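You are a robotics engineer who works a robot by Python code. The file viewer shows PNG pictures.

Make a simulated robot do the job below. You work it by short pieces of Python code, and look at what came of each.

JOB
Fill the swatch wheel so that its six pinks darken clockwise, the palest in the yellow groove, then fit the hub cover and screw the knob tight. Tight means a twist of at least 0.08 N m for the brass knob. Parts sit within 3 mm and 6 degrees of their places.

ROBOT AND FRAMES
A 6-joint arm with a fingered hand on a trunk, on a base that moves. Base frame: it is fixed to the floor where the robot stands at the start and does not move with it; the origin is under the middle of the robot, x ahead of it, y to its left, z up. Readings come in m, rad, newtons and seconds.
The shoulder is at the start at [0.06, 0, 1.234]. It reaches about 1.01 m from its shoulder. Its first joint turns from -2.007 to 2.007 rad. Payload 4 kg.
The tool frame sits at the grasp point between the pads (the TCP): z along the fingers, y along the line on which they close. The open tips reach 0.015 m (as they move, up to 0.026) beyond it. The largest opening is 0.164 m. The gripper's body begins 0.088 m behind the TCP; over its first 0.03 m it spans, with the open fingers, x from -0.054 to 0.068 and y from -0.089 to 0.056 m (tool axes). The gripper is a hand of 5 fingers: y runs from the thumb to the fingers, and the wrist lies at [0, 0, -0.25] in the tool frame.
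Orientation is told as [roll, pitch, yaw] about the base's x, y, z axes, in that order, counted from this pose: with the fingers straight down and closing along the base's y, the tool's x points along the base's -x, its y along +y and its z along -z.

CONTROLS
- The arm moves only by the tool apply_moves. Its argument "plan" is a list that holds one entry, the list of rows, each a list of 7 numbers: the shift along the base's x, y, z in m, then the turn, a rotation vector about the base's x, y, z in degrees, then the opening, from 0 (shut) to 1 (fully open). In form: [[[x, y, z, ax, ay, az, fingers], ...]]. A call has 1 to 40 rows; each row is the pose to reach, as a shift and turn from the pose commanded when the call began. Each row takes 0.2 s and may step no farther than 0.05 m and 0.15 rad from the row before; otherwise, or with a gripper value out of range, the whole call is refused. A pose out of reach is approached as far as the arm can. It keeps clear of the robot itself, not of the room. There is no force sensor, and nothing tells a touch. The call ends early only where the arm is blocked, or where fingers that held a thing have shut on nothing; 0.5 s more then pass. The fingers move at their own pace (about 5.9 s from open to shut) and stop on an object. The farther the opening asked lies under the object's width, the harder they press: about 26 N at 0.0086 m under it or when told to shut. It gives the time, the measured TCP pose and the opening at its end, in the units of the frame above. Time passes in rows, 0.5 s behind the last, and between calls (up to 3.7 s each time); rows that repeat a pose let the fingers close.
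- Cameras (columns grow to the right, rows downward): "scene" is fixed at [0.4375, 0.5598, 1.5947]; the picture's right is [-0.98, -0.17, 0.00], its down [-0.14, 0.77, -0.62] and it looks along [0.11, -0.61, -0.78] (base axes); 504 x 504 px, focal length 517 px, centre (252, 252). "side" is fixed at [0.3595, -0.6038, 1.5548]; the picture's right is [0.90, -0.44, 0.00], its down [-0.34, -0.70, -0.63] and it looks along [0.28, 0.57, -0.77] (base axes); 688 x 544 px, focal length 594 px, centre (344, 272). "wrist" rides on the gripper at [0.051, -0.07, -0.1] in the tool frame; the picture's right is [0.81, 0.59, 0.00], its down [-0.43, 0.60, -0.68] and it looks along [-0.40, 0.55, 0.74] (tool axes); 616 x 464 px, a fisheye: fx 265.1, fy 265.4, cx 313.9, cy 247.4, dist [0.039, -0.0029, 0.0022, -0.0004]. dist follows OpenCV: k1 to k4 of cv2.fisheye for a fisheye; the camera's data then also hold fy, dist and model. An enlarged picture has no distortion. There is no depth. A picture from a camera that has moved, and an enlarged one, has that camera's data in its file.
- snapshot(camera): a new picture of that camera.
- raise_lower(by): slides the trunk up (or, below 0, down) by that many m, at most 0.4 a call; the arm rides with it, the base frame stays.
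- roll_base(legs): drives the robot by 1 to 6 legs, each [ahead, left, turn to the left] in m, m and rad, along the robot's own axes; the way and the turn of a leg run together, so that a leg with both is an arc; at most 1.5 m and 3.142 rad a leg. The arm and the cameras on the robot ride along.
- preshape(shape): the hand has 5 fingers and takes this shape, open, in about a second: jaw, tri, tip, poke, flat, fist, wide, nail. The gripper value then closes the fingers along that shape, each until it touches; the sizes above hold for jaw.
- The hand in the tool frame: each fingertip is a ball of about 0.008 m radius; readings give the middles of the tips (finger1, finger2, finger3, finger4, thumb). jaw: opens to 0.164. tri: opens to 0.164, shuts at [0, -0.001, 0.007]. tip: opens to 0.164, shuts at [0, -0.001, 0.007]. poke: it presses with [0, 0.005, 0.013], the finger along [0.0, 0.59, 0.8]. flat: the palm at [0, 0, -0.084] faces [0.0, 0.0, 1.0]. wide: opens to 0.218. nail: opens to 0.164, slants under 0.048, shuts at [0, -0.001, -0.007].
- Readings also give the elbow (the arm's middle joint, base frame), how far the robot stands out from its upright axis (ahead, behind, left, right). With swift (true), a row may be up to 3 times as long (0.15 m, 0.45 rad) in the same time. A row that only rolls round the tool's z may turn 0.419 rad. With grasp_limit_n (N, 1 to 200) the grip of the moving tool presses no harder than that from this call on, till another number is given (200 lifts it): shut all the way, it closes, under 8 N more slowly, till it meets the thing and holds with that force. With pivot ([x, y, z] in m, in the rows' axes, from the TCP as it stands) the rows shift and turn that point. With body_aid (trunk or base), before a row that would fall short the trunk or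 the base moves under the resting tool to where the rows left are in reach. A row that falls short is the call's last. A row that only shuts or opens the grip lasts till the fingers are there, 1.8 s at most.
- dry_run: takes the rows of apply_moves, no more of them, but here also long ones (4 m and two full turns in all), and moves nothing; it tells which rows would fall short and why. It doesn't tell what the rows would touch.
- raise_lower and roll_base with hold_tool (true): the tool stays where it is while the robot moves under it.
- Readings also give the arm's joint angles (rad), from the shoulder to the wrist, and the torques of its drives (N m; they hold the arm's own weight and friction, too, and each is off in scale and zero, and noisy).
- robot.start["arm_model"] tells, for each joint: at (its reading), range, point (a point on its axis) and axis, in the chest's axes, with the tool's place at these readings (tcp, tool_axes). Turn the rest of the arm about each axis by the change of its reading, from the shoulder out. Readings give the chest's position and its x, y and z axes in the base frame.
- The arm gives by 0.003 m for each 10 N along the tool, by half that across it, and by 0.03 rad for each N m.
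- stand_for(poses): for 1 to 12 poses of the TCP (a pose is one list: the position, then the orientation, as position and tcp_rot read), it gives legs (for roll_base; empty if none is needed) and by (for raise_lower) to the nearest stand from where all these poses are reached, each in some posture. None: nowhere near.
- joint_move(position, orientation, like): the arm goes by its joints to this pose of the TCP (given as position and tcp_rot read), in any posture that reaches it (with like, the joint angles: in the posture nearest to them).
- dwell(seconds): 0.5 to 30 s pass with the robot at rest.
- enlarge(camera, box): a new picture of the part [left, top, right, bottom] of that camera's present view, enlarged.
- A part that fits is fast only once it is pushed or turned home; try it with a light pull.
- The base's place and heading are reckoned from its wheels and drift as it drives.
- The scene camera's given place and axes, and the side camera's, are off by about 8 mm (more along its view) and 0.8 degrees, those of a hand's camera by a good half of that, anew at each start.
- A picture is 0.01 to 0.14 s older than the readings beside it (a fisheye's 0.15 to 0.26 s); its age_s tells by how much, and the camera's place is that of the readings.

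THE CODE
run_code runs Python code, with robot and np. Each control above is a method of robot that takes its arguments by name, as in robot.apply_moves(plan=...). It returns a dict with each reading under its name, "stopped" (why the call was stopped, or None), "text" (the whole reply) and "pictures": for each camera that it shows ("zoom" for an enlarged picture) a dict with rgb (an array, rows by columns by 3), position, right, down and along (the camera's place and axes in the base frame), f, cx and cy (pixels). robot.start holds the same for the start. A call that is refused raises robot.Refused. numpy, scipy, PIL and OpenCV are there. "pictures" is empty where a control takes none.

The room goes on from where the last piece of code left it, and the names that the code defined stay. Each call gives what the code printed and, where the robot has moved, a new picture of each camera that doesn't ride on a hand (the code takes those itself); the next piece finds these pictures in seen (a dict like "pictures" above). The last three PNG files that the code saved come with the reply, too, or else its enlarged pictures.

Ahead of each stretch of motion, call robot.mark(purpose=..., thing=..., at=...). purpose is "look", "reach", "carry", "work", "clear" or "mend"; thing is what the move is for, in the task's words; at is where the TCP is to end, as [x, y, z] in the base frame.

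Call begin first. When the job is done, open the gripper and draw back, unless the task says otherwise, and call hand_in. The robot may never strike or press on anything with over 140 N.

Request:
begin()

```text
The code runs in /workdir/runs/start0.
time_s: 0.0
position: [0.3959, -0.2772, 1.0411]
tcp_rot: [-0.001, 0.0, 0.0]
opening: 0.1641
shape: jaw
fingertips: [[0.0853, -0.0278, 0.0072], [0.0527, 0.0727, 0.0071], [-0.0531, 0.0735, 0.0069], [-0.0854, -0.0282, 0.0079], [0.0003, -0.09, 0.0067]]
joint angles: [0.689, 0.276, 0.0, 2.126, 0.0, 0.74, -2.26]
joint torques: [0.06, -14.54, -1.94, -7.16, 0.07, 0.02, 0.04]
elbow: [0.165, -0.0857, 1.562]
trunk travel left (down, up): [-0.762, 0.228]
robot x, y, heading: [0.0003, 0.0015, -0.0]
stands out: [0.493, 0.308, 0.308, 0.376]
chest position: [0.0005, -0.0005, 1.2346]
chest axes: [[1.0, 0.0, -0.0008], [0.0, 1.0, 0.0001], [0.0008, -0.0001, 1.0]]
at 0 s; pictures: scene, side
```

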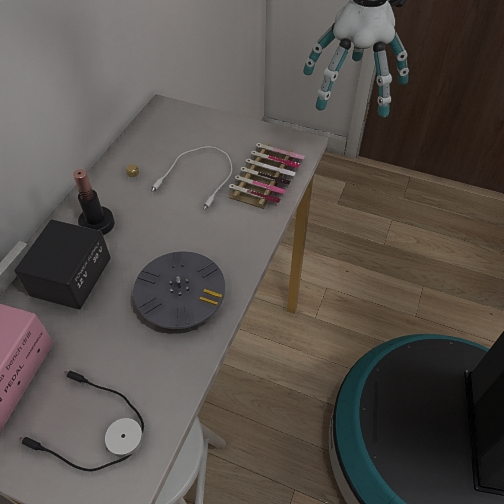

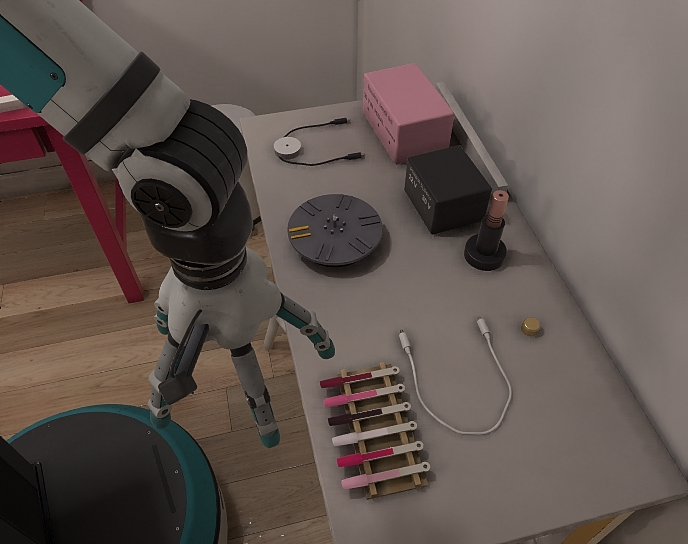

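```python
print(robot.start.keys())
print(robot.start['arm_model'])
from PIL import Image
for k,v in robot.start['pictures'].items():
    print(k,{a:b for a,b in v.items() if a!='rgb'})
z1=robot.enlarge(camera='side',box=[305,350,455,510])
z2=robot.enlarge(camera='side',box=[275,175,395,285])
z3=robot.enlarge(camera='scene',box=[120,235,240,345])
print(z1['text'])
print({a:b for a,b in z1['pictures']['zoom'].items() if a!='rgb'}, z1['pictures']['zoom']['rgb'].shape)
```

```text
dict_keys(['stopped', 'text', 'time_s', 'position', 'tcp_rot', 'opening', 'shape', 'fingertips', 'joint angles', 'joint torques', 'elbow', 'trunk travel left (down, up)', 'robot x, y, heading', 'stands out', 'chest position', 'chest axes', 'pictures', 'arm_model'])
{'at': [0.68888, 0.27559, 0.0, 2.12529, 0.0, 0.74054, -2.25968], 'range': [[-1.95477, 1.95477], [-0.31416, 2.70526], [0.0, 0.0], [0.03491, 2.56563], [-2.86234, 2.86234], [-1.41372, 1.41372], [-3.00197, 3.00197]], 'point': [[0.0591, 0.0001, -0.0996], [0.059, 0.0002, 0.0004], [0.0811, -0.0181, 0.1022], [0.1618, -0.0847, 0.3293], [0.2514, -0.1584, 0.2602], [0.3947, -0.2764, 0.0574], [0.3948, -0.2764, -0.0126]], 'axis': [[0.0008, -0.0001, -1.0], [0.6357, 0.7719, 0.0004], [0.0, 0.0, 0.0], [0.6357, 0.7719, 0.0004], [0.5214, -0.429, -0.7376], [0.6357, 0.7719, 0.0004], [0.0008, -0.0001, -1.0]], 'slides': [False, False, False, False, False, False, False], 'tcp': [0.3949, -0.2764, -0.1926], 'tool_axes': [[-1.0, 0.0, -0.0008], [0.0, 1.0, -0.0001], [0.0008, -0.0001, -1.0]]}
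scene {'position': array([0.4375, 0.5598, 1.5947]), 'right': array([-0.9849, -0.1731,  0.    ]), 'down': array([-0.1352,  0.7694, -0.6243]), 'along': array([ 0.108 , -0.6148, -0.7812]), 'f': 517.3, 'cx': 252.0, 'cy': 252.0, 'age_s': 0.035}
wrist {'position': array([ 0.3456, -0.347 ,  1.139 ]), 'right': array([-8.096e-01,  5.870e-01,  5.000e-04]), 'down': array([0.4319, 0.5952, 0.6776]), 'along': array([ 0.3974,  0.5487, -0.7355]), 'f': 265.1, 'cx': 313.9, 'cy': 247.4, 'fy': 265.4, 'dist': array([ 0.039 , -0.0029,  0.0022, -0.0004]), 'model': 'fisheye', 'age_s': 0.229}
side {'position': array([ 0.3595, -0.6038,  1.5548]), 'right': array([ 0.9002, -0.4355,  0.    ]), 'down': array([-0.3372, -0.697 , -0.6328]), 'along': array([ 0.2756,  0.5697, -0.7743]), 'f': 594.0, 'cx': 344.0, 'cy': 272.0, 'age_s': 0.031}
3.40 times; it has an f, cx and cy of its own
{'position': array([ 0.3595, -0.6038,  1.5548]), 'right': array([ 0.9002, -0.4355,  0.    ]), 'down': array([-0.3372, -0.697 , -0.6328]), 'along': array([ 0.2756,  0.5697, -0.7743]), 'f': 2019.7, 'cx': 221.6, 'cy': -265.2, 'age_s': 0.031} (544, 688, 3)
at 0 s; pictures: 002_zoom.png, 003_zoom.png, 004_zoom.png
```

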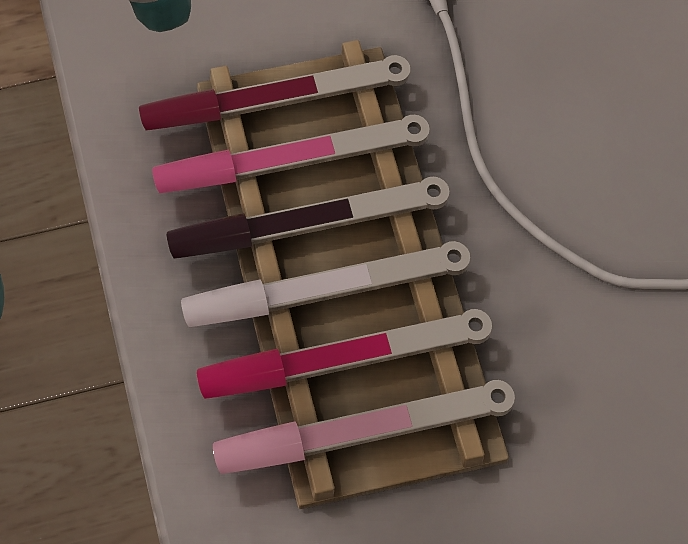

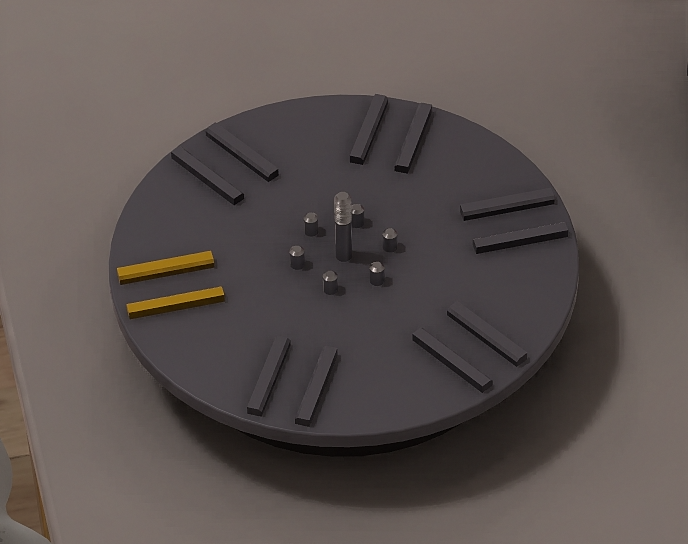

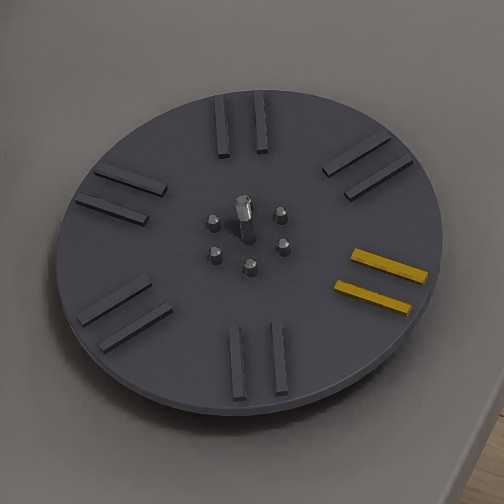

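```python
def zoom(cam,box):
    return robot.enlarge(camera=cam,box=box)['pictures']['zoom']
Z={'side_rack':z1['pictures']['zoom'],'side_wheel':z2['pictures']['zoom'],'scene_wheel':z3['pictures']['zoom']}
Z['scene_rack']=zoom('scene',[222,132,310,220])
Z['scene_knob']=zoom('scene',[112,150,152,190])
Z['side_knob']=zoom('side',[508,307,556,345])
Z['scene_cover']=zoom('scene',[93,407,153,467])
Z['side_cover']=zoom('side',[262,128,312,168])
def save(a,n): Image.fromarray(np.asarray(a).astype(np.uint8)).save(n)
def hcat(ims):
    h=max(i.shape[0] for i in ims)
    return np.hstack([np.pad(i,((0,h-i.shape[0]),(0,0),(0,0))) for i in ims])
import cv2
save(cv2.resize(Z['scene_rack']['rgb'],None,fx=2,fy=2,interpolation=cv2.INTER_CUBIC),'a.png')
save(hcat([Z['scene_knob']['rgb'],Z['side_knob']['rgb']]),'b.png')
save(hcat([Z['scene_cover']['rgb'],Z['side_cover']['rgb']]),'c.png')
```

```text
at 0 s; pictures: a.png, b.png, c.png
```

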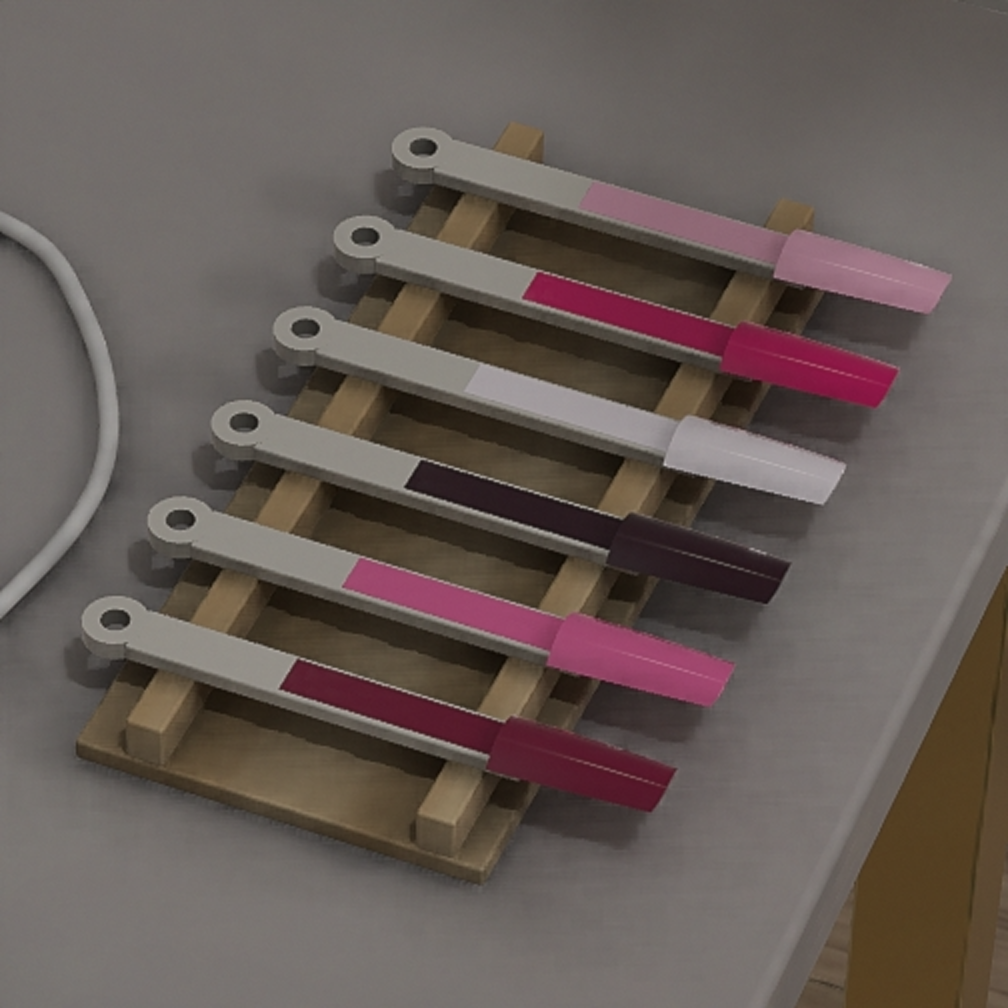

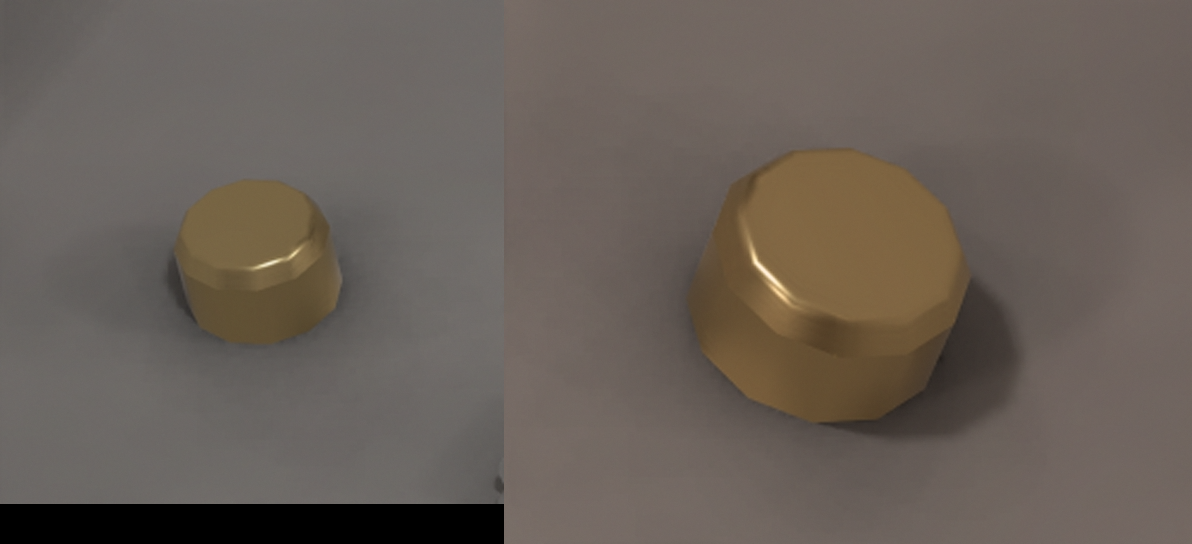

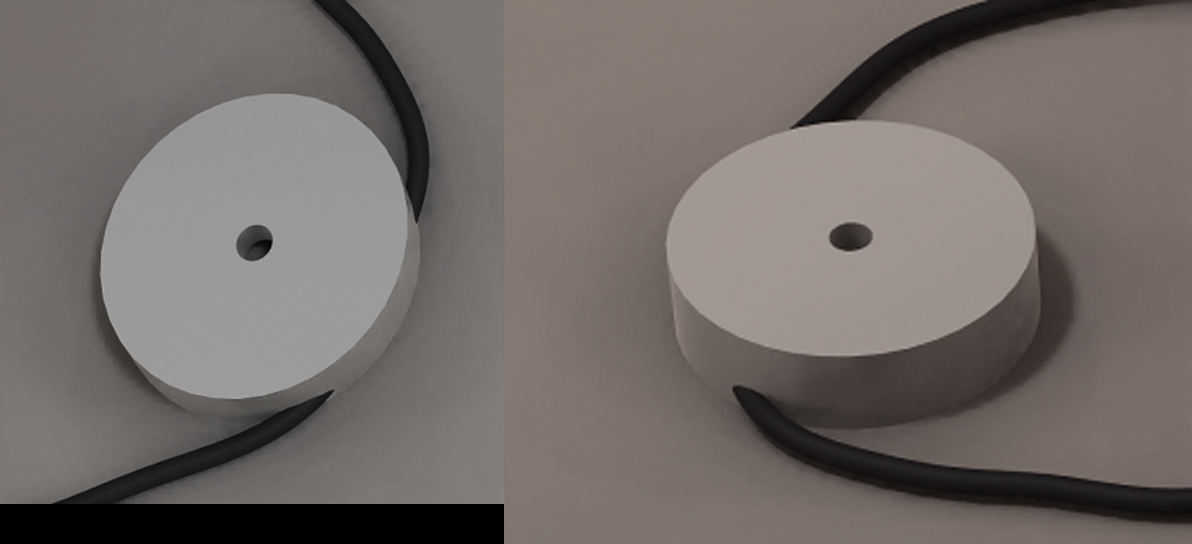

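```python
def ray(p,u,v):
    if p.get('model')=='fisheye':
        K=np.array([[p['f'],0,p['cx']],[0,p['fy'],p['cy']],[0,0,1]])
        x,y=cv2.fisheye.undistortPoints(np.array([[[u,v]]],float),K,np.array(p['dist'],float))[0,0]
    else:
        x=(u-p['cx'])/p['f'];y=(v-p['cy'])/p['f']
    d=p['along']+x*p['right']+y*p['down']
    return np.array(p['position']),d/np.linalg.norm(d)
def tri(rs):
    A=np.zeros((3,3));b=np.zeros(3)
    for o,d in rs:
        M=np.eye(3)-np.outer(d,d);A+=M;b+=M@o
    X=np.linalg.solve(A,b)
    return X,[round(float(np.linalg.norm(np.cross(X-o,d))),4) for o,d in rs]
np.set_printoptions(precision=4,suppress=True,linewidth=160)
eyes_side=[(395,68),(414,128),(433.5,190.5),(454.5,256),(475.5,324.5),(498,396)]
eyes_scene=[(115,619),(180,519),(243.5,422),(305,328),(365,236.5),(423,147.5)]
for a,b in zip(eyes_side,eyes_scene):
    print(tri([ray(Z['side_rack'],*a),ray(Z['scene_rack'],b[0]/2,b[1]/2)]))
print('post',tri([ray(Z['side_wheel'],342,196),ray(Z['scene_wheel'],243,199)]))
pins_side=[(296,248),(311,215),(357.5,207),(390,231),(377,264),(330,273)]
pins_scene=[(283,241),(250,261),(214.5,249),(212,217),None,(280,208)]
for a,b in zip(pins_side,pins_scene):
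    if b: print(tri([ray(Z['side_wheel'],*a),ray(Z['scene_wheel'],*b)]))
print('knob',tri([ray(Z['side_knob'],848-504,235),ray(Z['scene_knob'],251,222)]))
print('cover',tri([ray(Z['side_cover'],850.5-504,236.5),ray(Z['scene_cover'],254,242.5)]))
w=robot.snapshot(camera='wrist')['pictures']['wrist']
save(cv2.resize(w['rgb'],None,fx=2,fy=2,interpolation=cv2.INTER_CUBIC),'a.png')
Z['scene_hand']=zoom('scene',[295,10,420,135]);Z['side_hand']=zoom('side',[130,280,350,460])
save(cv2.resize(Z['scene_hand']['rgb'],None,fx=2,fy=2,interpolation=cv2.INTER_CUBIC),'b.png')
save(cv2.resize(Z['side_hand']['rgb'],None,fx=2,fy=2,interpolation=cv2.INTER_CUBIC),'c.png')
```

```text
(array([ 0.6199, -0.2431,  0.7958]), [0.0034, 0.0034])
(array([ 0.6128, -0.272 ,  0.7965]), [0.0033, 0.0033])
(array([ 0.6057, -0.3007,  0.7972]), [0.0032, 0.0032])
(array([ 0.5987, -0.3295,  0.7977]), [0.003, 0.003])
(array([ 0.5915, -0.3581,  0.7984]), [0.003, 0.003])
(array([ 0.5845, -0.3867,  0.7991]), [0.0028, 0.0028])
post (array([0.6597, 0.0454, 0.8368]), [0.004, 0.004])
(array([0.6434, 0.0491, 0.8148]), [0.0039, 0.0039])
(array([0.6549, 0.0617, 0.8145]), [0.0039, 0.0039])
(array([0.6716, 0.0583, 0.8144]), [0.0041, 0.0041])
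(array([0.6769, 0.0424, 0.8149]), [0.0043, 0.0043])
(array([0.6489, 0.0327, 0.8154]), [0.004, 0.004])
knob (array([ 0.8538, -0.2619,  0.794 ]), [0.0057, 0.0057])
cover (array([0.6808, 0.3183, 0.78  ]), [0.0043, 0.0043])
at 0 s; pictures: a.png, b.png, c.png
```

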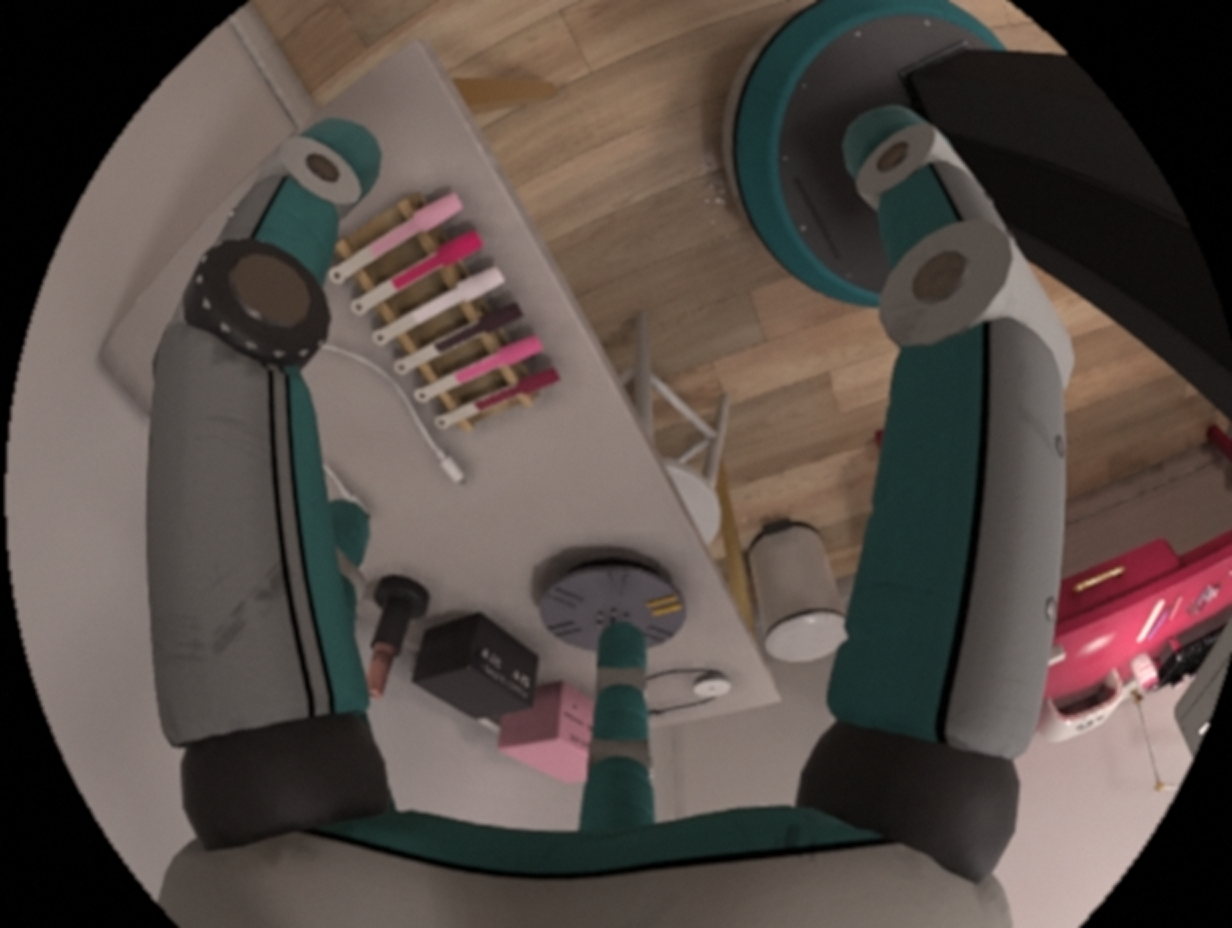

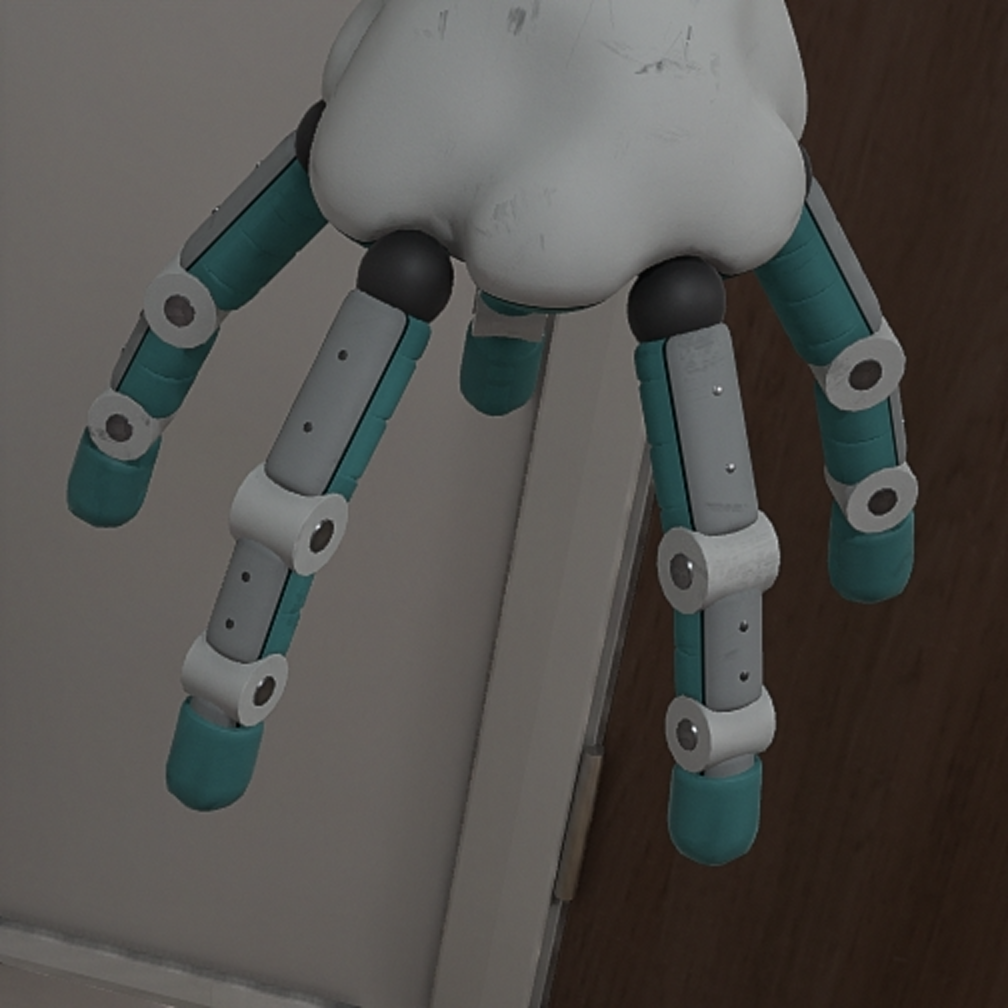

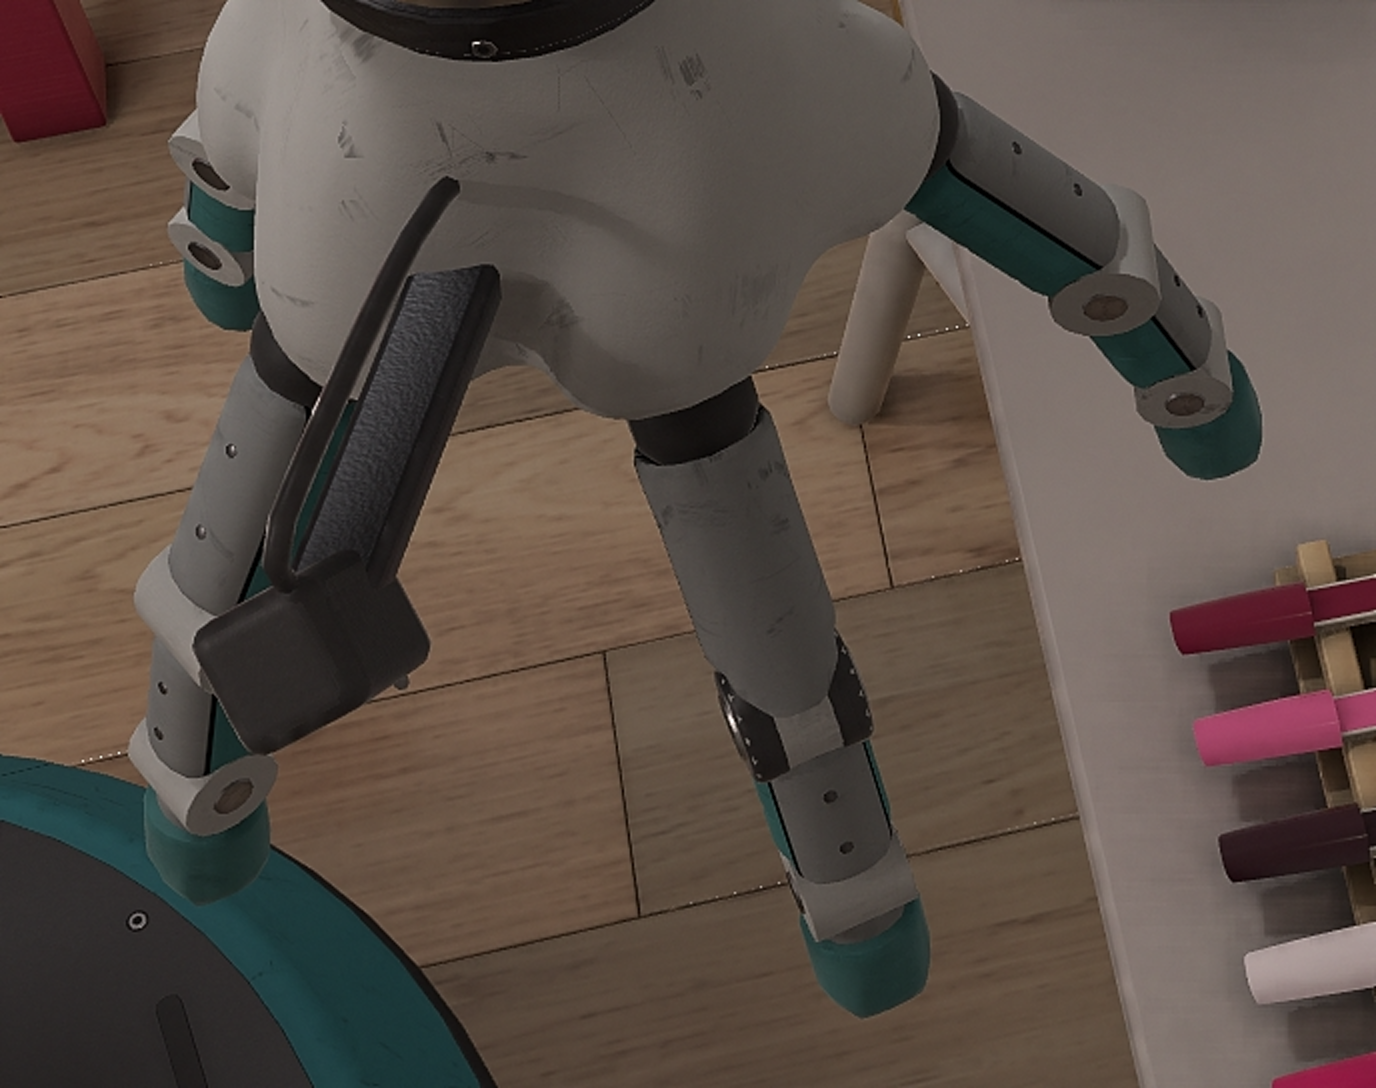

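```python
def up(p,s=2,g=1.0):
    a=p['rgb'] if isinstance(p,dict) else p
    a=cv2.resize(np.asarray(a),None,fx=s,fy=s,interpolation=cv2.INTER_CUBIC)
    return np.clip(a.astype(float)*g,0,255).astype(np.uint8)
save(up(Z['side_wheel'],2,1.7),'a.png');save(up(Z['scene_wheel'],2,1.9),'b.png')
Z['w0_rack']=zoom('wrist',[150,45,300,225])
save(up(Z['w0_rack'],2,1.3),'c.png')
print({a:b for a,b in Z['w0_rack'].items() if a!='rgb'})
```

```text
{'position': array([ 0.3456, -0.347 ,  1.139 ]), 'right': array([-0.8096,  0.587 ,  0.0005]), 'down': array([0.4319, 0.5952, 0.6776]), 'along': array([ 0.3974,  0.5487, -0.7355]), 'f': 616.1, 'cx': 595.0, 'cy': 668.0, 'age_s': 0.229}
at 0 s; pictures: a.png, b.png, c.png
```

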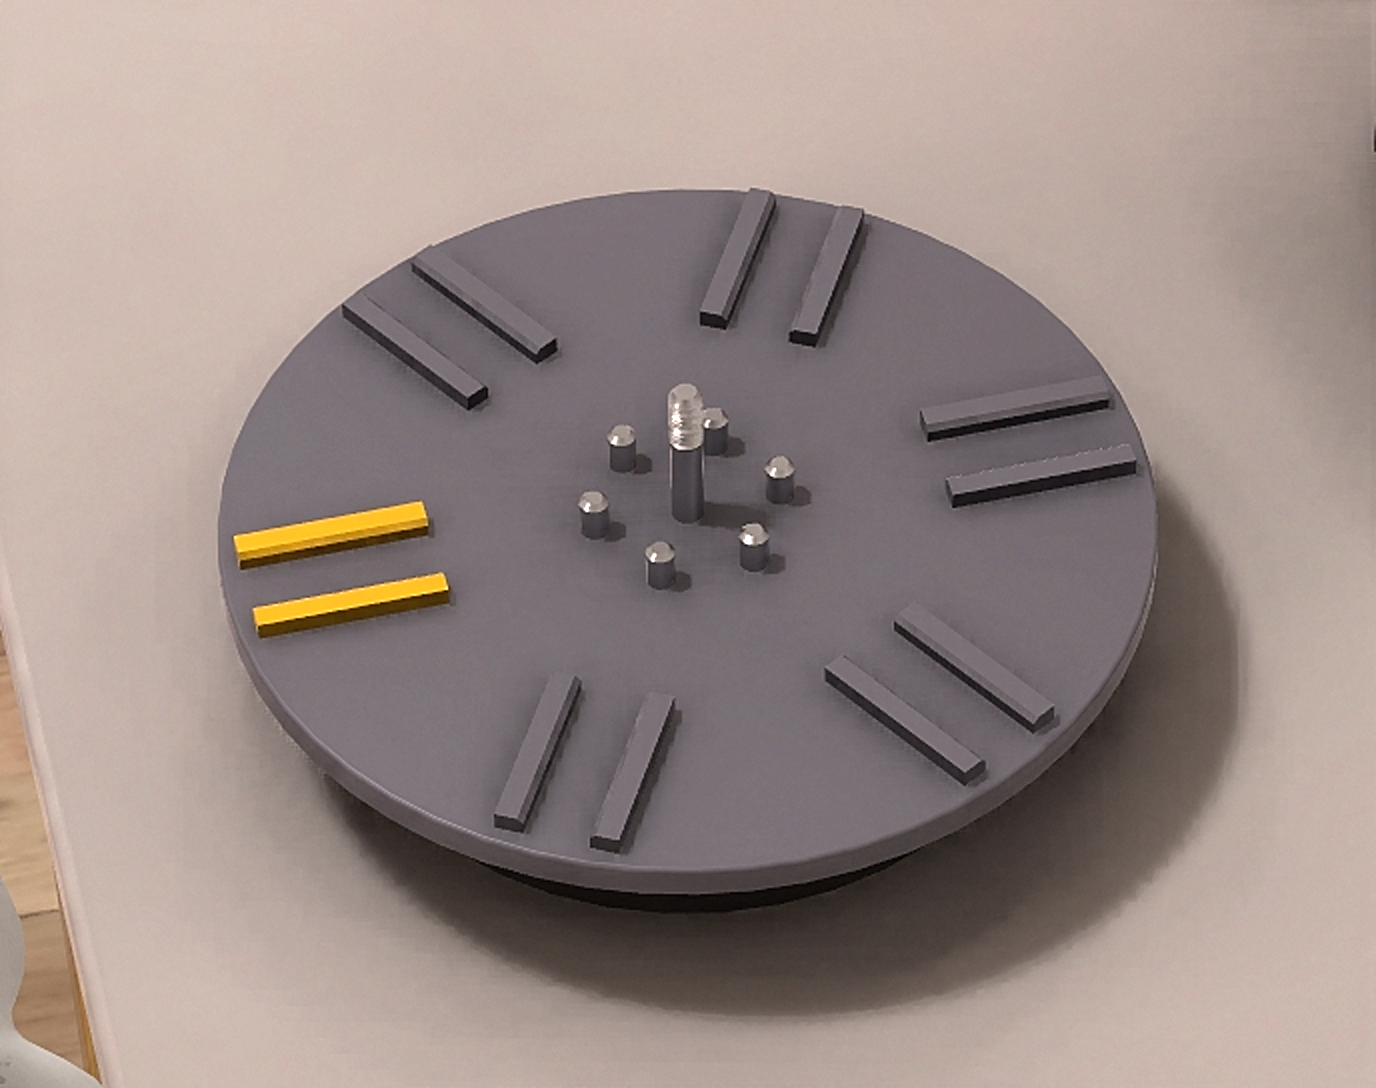

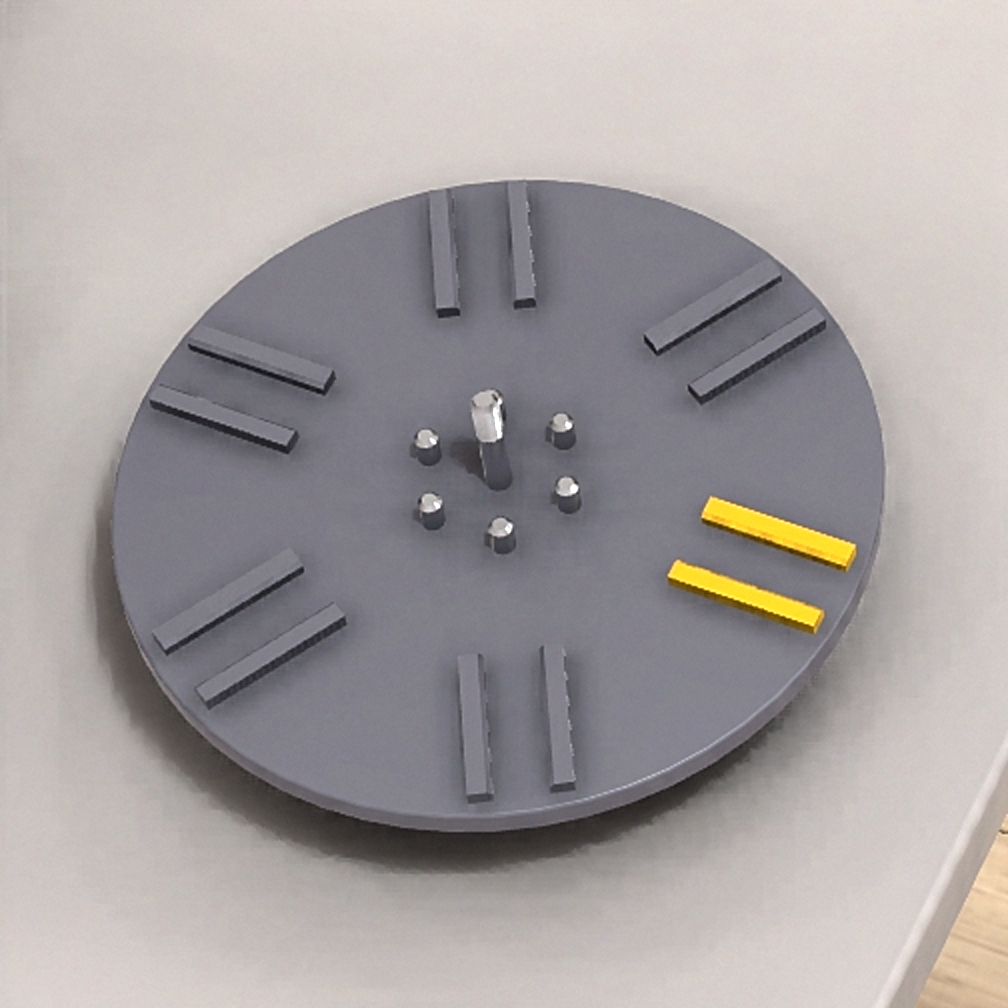

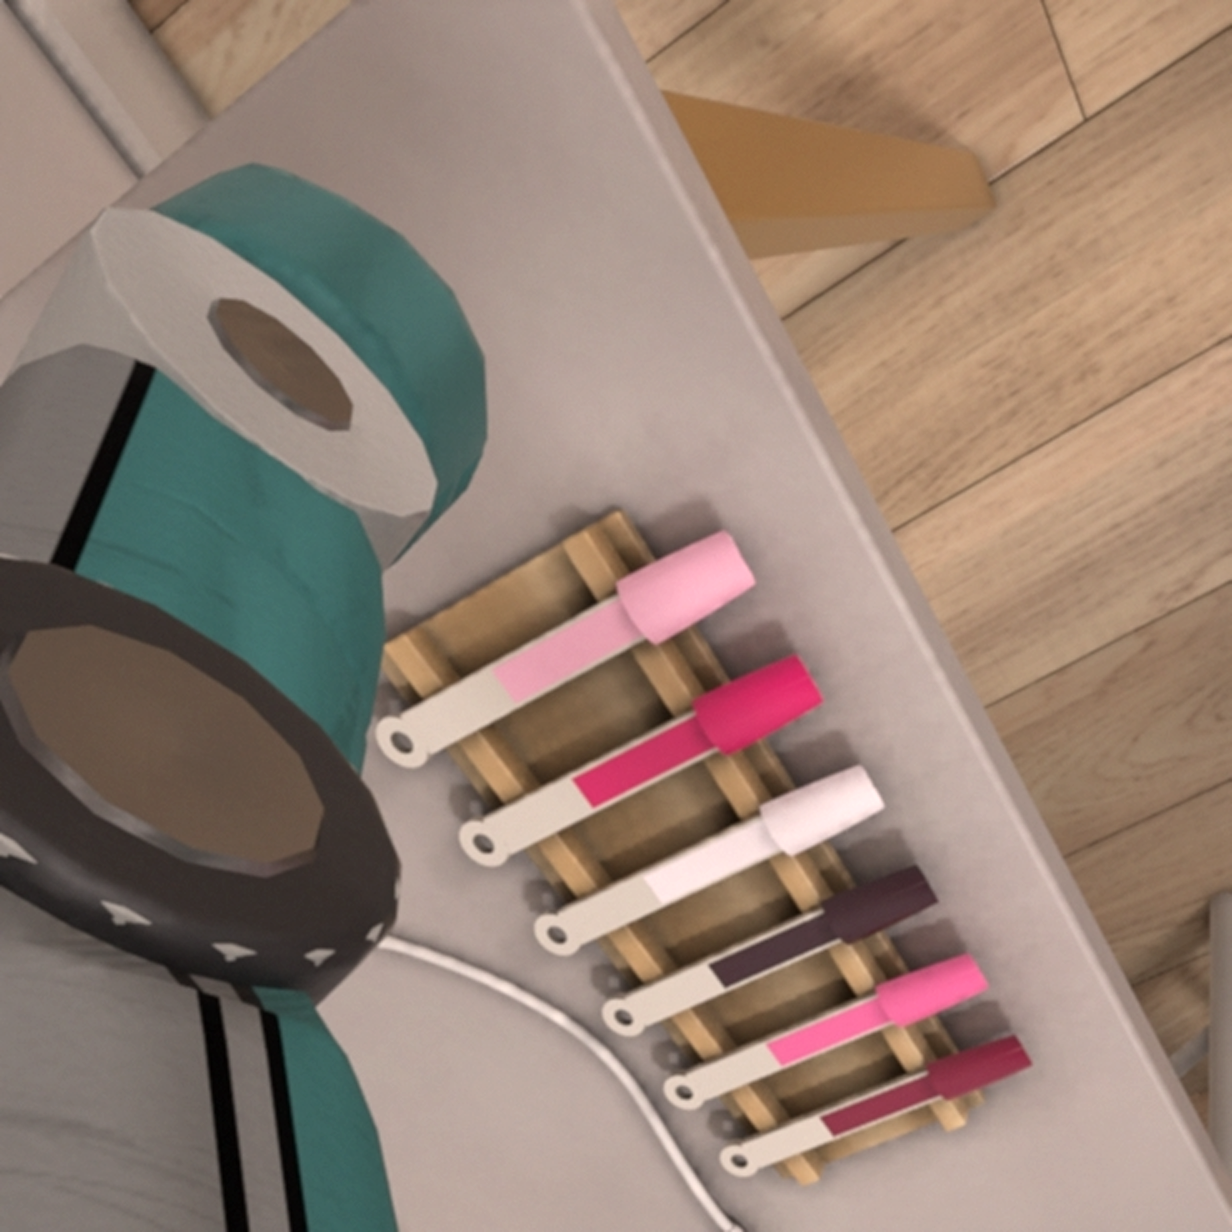

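```python
from scipy.spatial.transform import Rotation as Rot
from scipy.optimize import least_squares
R0=np.diag([-1.,1,-1])
def toolR(rpy): return Rot.from_euler('xyz',rpy).as_matrix()@R0
def camR(p):
    M=np.array([p['right'],p['down'],p['along']]).T
    u,_,vt=np.linalg.svd(M);return u@vt
def corr(p,c):
    R=camR(p); return np.array(p['position'])+R@c[:3], R@Rot.from_rotvec(c[3:6]).as_matrix()
def proj(p,c,X):
    o,R=corr(p,c);q=(np.asarray(X)-o)@R
    return np.stack([p['cx']+p['f']*q[...,0]/q[...,2],p['cy']+p['f']*q[...,1]/q[...,2]],-1)
def dirv(a): return np.array([np.cos(a),np.sin(a),0.])
EZ=np.array([0,0,1.])
P={'scene':np.zeros(6),'side':np.zeros(6),'wrist':np.zeros(6),
   'wc':np.array([.66,.045,.807]),'wa':np.array([np.radians(168)]),
   'wd':np.array([.017,.008,.03,.047,.08,.008,.003]),
   'e0':np.array([.62,-.243,.797]),'ra':np.array([np.radians(166),.03]),
   'knob':np.array([.854,-.262,.794]),'cover':np.array([.68,.318,.78])}
def ga(P,k): return P['wa'][0]-k*np.pi/3
def pin(P,k): return P['wc']+dirv(ga(P,k))*P['wd'][0]+EZ*P['wd'][1]
def rail(P,k,s,e): return P['wc']+dirv(ga(P,k))*P['wd'][3+e]+s*dirv(ga(P,k)+np.pi/2)*P['wd'][5]+EZ*P['wd'][6]
def eye(P,i): return P['e0']+i*P['ra'][1]*dirv(P['ra'][0]+np.pi/2)
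OBS=[]
def ob(cam,pic,uv,fn,s=2,sig=0.7,tag=''): OBS.append((cam,pic,np.array(uv,float)/s,fn,sig,tag))
rs={'side':[[(445,580),(256,615),(424,509),(237,546)],[(477,390),(352,302),(546,344),(421,254)],[(714,314),(763,189),(803,332),(852,208)],[(923,415),(1106,385),(950,485),(1133,452)],[(905,610),(1044,711),(836,661),(974,763)],[(662,695),(605,838),(568,675),(509,818)]],
'scene':[[(706,505),(852,552),(672,569),(819,617)],[(552,647),(563,781),(469,655),(480,792)],[(340,609),(202,690),(297,556),(160,635)],[(293,434),(155,392),(331,376),(194,334)],[(448,308),(440,191),(525,298),(518,183)],[(650,337),(776,266),(694,387),(820,315)]]}
ps={'side':[(593,497),(621,430),(714,413),(780,461),(754,528),(660,547),(685,391)],'scene':[(567,482),(500,522),(429,498),(425,434),None,(561,417),(485,397)]}
for cam in rs:
    pic=Z[cam+'_wheel']
    for k in range(6):
        for j,(s,e) in enumerate([(1,0),(1,1),(-1,0),(-1,1)]):
            ob(cam,pic,rs[cam][k][j],lambda P,k=k,s=s,e=e:rail(P,k,s,e),tag='rail')
        if ps[cam][k]: ob(cam,pic,ps[cam][k],lambda P,k=k:pin(P,k),tag='pin')
    ob(cam,pic,ps[cam][6],lambda P:P['wc']+EZ*P['wd'][2],tag='post')
ew=[(739,1160),(684,1092),(623,1016),(556,934),(483,843),(401,741)]
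for i in range(6):
    f=lambda P,i=i:eye(P,i)
    ob('side',Z['side_rack'],eyes_side[i],f,1,tag='eye');ob('scene',Z['scene_rack'],eyes_scene[i],f,tag='eye');ob('wrist',Z['w0_rack'],ew[i],f,tag='eye')
ob('side',Z['side_knob'],(848-504,235),lambda P:P['knob'],1,3,'knob');ob('scene',Z['scene_knob'],(251,222),lambda P:P['knob'],1,3,'knob')
ob('side',Z['side_cover'],(850.5-504,236.5),lambda P:P['cover'],1,1.5,'cover');ob('scene',Z['scene_cover'],(254,242.5),lambda P:P['cover'],1,1,'cover')
st=robot.start
def tipsW(r): return np.array(r['position'])+np.array(r['fingertips'])@toolR(r['tcp_rot']).T
T=tipsW(st)
for i,uv in {3:(105,490),2:(207,770),1:(712,824),0:(870,564),4:(497,381)}.items(): ob('scene',Z['scene_hand'],uv,lambda P,X=T[i]:X,2,3,'tip')
for i,uv in {0:(208,846),4:(868,958),3:(1209,424)}.items(): ob('side',Z['side_hand'],uv,lambda P,X=T[i]:X,2,4,'tip')
PRI=[lambda P:P['scene']/np.array([.006,.006,.01,.01,.01,.01]),lambda P:P['side']/np.array([.006,.006,.01,.01,.01,.01]),lambda P:P['wrist']/np.array([.003,.003,.005,.006,.006,.006])]
def solve(P,verbose=True):
    keys=list(P);sz=[len(P[k]) for k in keys];ix=np.cumsum([0]+sz)
    un=lambda x:{k:x[ix[i]:ix[i+1]] for i,k in enumerate(keys)}
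    def res(x):
        Q=un(x)
        return np.concatenate([(proj(pic(Q) if callable(pic) else pic,Q[c],fn(Q))-uv)/sg for c,pic,uv,fn,sg,t in OBS]+[np.atleast_1d(f(Q)) for f in PRI])
    s=least_squares(res,np.concatenate([P[k] for k in keys]),x_scale=0.01)
    Q=un(s.x);sd=un(np.sqrt(np.diag(np.linalg.pinv(s.jac.T@s.jac))))
    if verbose:
        for k in keys: print(k,Q[k],'+-',sd[k])
        d={}
        for c,pic,uv,fn,sg,t in OBS: d.setdefault((c,t),[]).append(np.linalg.norm(proj(pic(Q) if callable(pic) else pic,Q[c],fn(Q))-uv))
        print({k:(round(np.mean(v),1),round(max(v),1)) for k,v in d.items()})
    return Q
P=solve(P)
print(np.degrees(P['wa']),np.degrees(P['ra'][0]))
```

```text
scene [ 0.0017  0.0071  0.018  -0.0064  0.0014 -0.002 ] +- [0.0032 0.0023 0.0048 0.0019 0.0025 0.0031]
side [-0.0007  0.0009  0.0032  0.0007 -0.0017  0.0051] +- [0.0016 0.0014 0.003  0.0017 0.0025 0.0029]
wrist [ 0.0011  0.0014  0.004  -0.0057  0.      0.0042] +- [0.002  0.0021 0.0018 0.0042 0.0045 0.0043]
wc [0.6572 0.0525 6.2441] +- [0.0018 0.0021 0.001 ]
wa [2.9387] +- [0.0036]
wd [ 0.0169 -5.4375 -5.4156  0.0457  0.0791  0.0086 -5.4425] +- [0.0001 0.0004 0.0003 0.0002 0.0004 0.0001 0.0004]
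e0 [ 0.6181 -0.2355  0.782 ] +- [0.0013 0.0012 0.0015]
ra [2.9051 0.0297] +- [0.0037 0.0001]
knob [ 0.852  -0.256   0.7792] +- [0.0024 0.0019 0.0017]
cover [0.6767 0.3217 0.7764] +- [0.0026 0.0033 0.0017]
{('side', 'rail'): (np.float64(0.7), np.float64(1.9)), ('side', 'pin'): (np.float64(0.3), np.float64(0.4)), ('side', 'post'): (np.float64(0.4), np.float64(0.4)), ('scene', 'rail'): (np.float64(1.0), np.float64(1.5)), ('scene', 'pin'): (np.float64(0.3), np.float64(0.4)), ('scene', 'post'): (np.float64(0.6), np.float64(0.6)), ('side', 'eye'): (np.float64(0.3), np.float64(0.4)), ('scene', 'eye'): (np.float64(0.2), np.float64(0.4)), ('wrist', 'eye'): (np.float64(0.3), np.float64(0.3)), ('side', 'knob'): (np.float64(0.6), np.float64(0.6)), ('scene', 'knob'): (np.float64(1.0), np.float64(1.0)), ('side', 'cover'): (np.float64(1.3), np.float64(1.3)), ('scene', 'cover'): (np.float64(0.7), np.float64(0.7)), ('scene', 'tip'): (np.float64(1.7), np.float64(2.6)), ('side', 'tip'): (np.float64(2.4), np.float64(3.3))}
[168.3777] 166.45021560119972
at 0 s; pictures: none, as the robot has not moved
```

```python
P['wc'][2]=0.7986;P['wd'][[1,2,6]]=[.008,.03,.003]
# rail feet
for k,s,e,uv in [(5,1,1,(605,850)),(5,-1,1,(509,830)),(2,1,0,(713,326)),(2,-1,0,(802,344))]:
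    ob('side',Z['side_wheel'],uv,lambda P,k=k,s=s,e=e:rail(P,k,s,e)-EZ*P['wd'][6],tag='foot')
P=solve(P)
def cray(cam,p,u,v,s=1):
    o,R=corr(p,P[cam]);d=R@np.array([(u/s-p['cx'])/p['f'],(v/s-p['cy'])/p['f'],1]);return o,d/np.linalg.norm(d)
def onz(cam,p,u,v,z,s=1):
    o,d=cray(cam,p,u,v,s);return o+d*(z-o[2])/d[2]
Z['side_st']=zoom('side',[328,415,440,503])
save(up(Z['side_st'],2,1.5),'a.png')
Z['side_hub']=zoom('side',[316,205,356,240])
save(up(Z['side_hub'],2,1.8),'b.png')
Z['w0_st']=zoom('wrist',[158,90,245,165])
save(up(Z['w0_st'],2,1.2),'c.png')
```

```text
scene [ 0.0018  0.0071  0.0181 -0.0064  0.0013 -0.002 ] +- [0.0031 0.0023 0.0048 0.0019 0.0025 0.0031]
side [-0.0007  0.0007  0.0031  0.0004 -0.0017  0.0051] +- [0.0015 0.0014 0.003  0.0015 0.0025 0.0029]
wrist [ 0.0011  0.0014  0.004  -0.0056 -0.      0.0042] +- [0.002  0.0021 0.0018 0.0042 0.0045 0.0043]
wc [0.6572 0.0524 0.7982] +- [0.0018 0.0021 0.0014]
wa [2.9388] +- [0.0036]
wd [0.0169 0.0082 0.0302 0.0457 0.0791 0.0085 0.0032] +- [0.0001 0.0002 0.0004 0.0002 0.0004 0.0001 0.0002]
e0 [ 0.6181 -0.2355  0.7819] +- [0.0013 0.0012 0.0014]
ra [2.9051 0.0297] +- [0.0037 0.0001]
knob [ 0.8521 -0.2561  0.7791] +- [0.0024 0.0019 0.0016]
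cover [0.6767 0.3216 0.7763] +- [0.0026 0.0033 0.0016]
{('side', 'rail'): (np.float64(0.7), np.float64(2.0)), ('side', 'pin'): (np.float64(0.3), np.float64(0.4)), ('side', 'post'): (np.float64(0.4), np.float64(0.4)), ('scene', 'rail'): (np.float64(1.0), np.float64(1.5)), ('scene', 'pin'): (np.float64(0.3), np.float64(0.4)), ('scene', 'post'): (np.float64(0.6), np.float64(0.6)), ('side', 'eye'): (np.float64(0.3), np.float64(0.4)), ('scene', 'eye'): (np.float64(0.2), np.float64(0.4)), ('wrist', 'eye'): (np.float64(0.3), np.float64(0.3)), ('side', 'knob'): (np.float64(0.6), np.float64(0.6)), ('scene', 'knob'): (np.float64(0.9), np.float64(0.9)), ('side', 'cover'): (np.float64(1.3), np.float64(1.3)), ('scene', 'cover'): (np.float64(0.7), np.float64(0.7)), ('scene', 'tip'): (np.float64(1.7), np.float64(2.6)), ('side', 'tip'): (np.float64(2.4), np.float64(3.3)), ('side', 'foot'): (np.float64(0.4), np.float64(0.7))}
at 0 s; pictures: a.png, b.png, c.png
```

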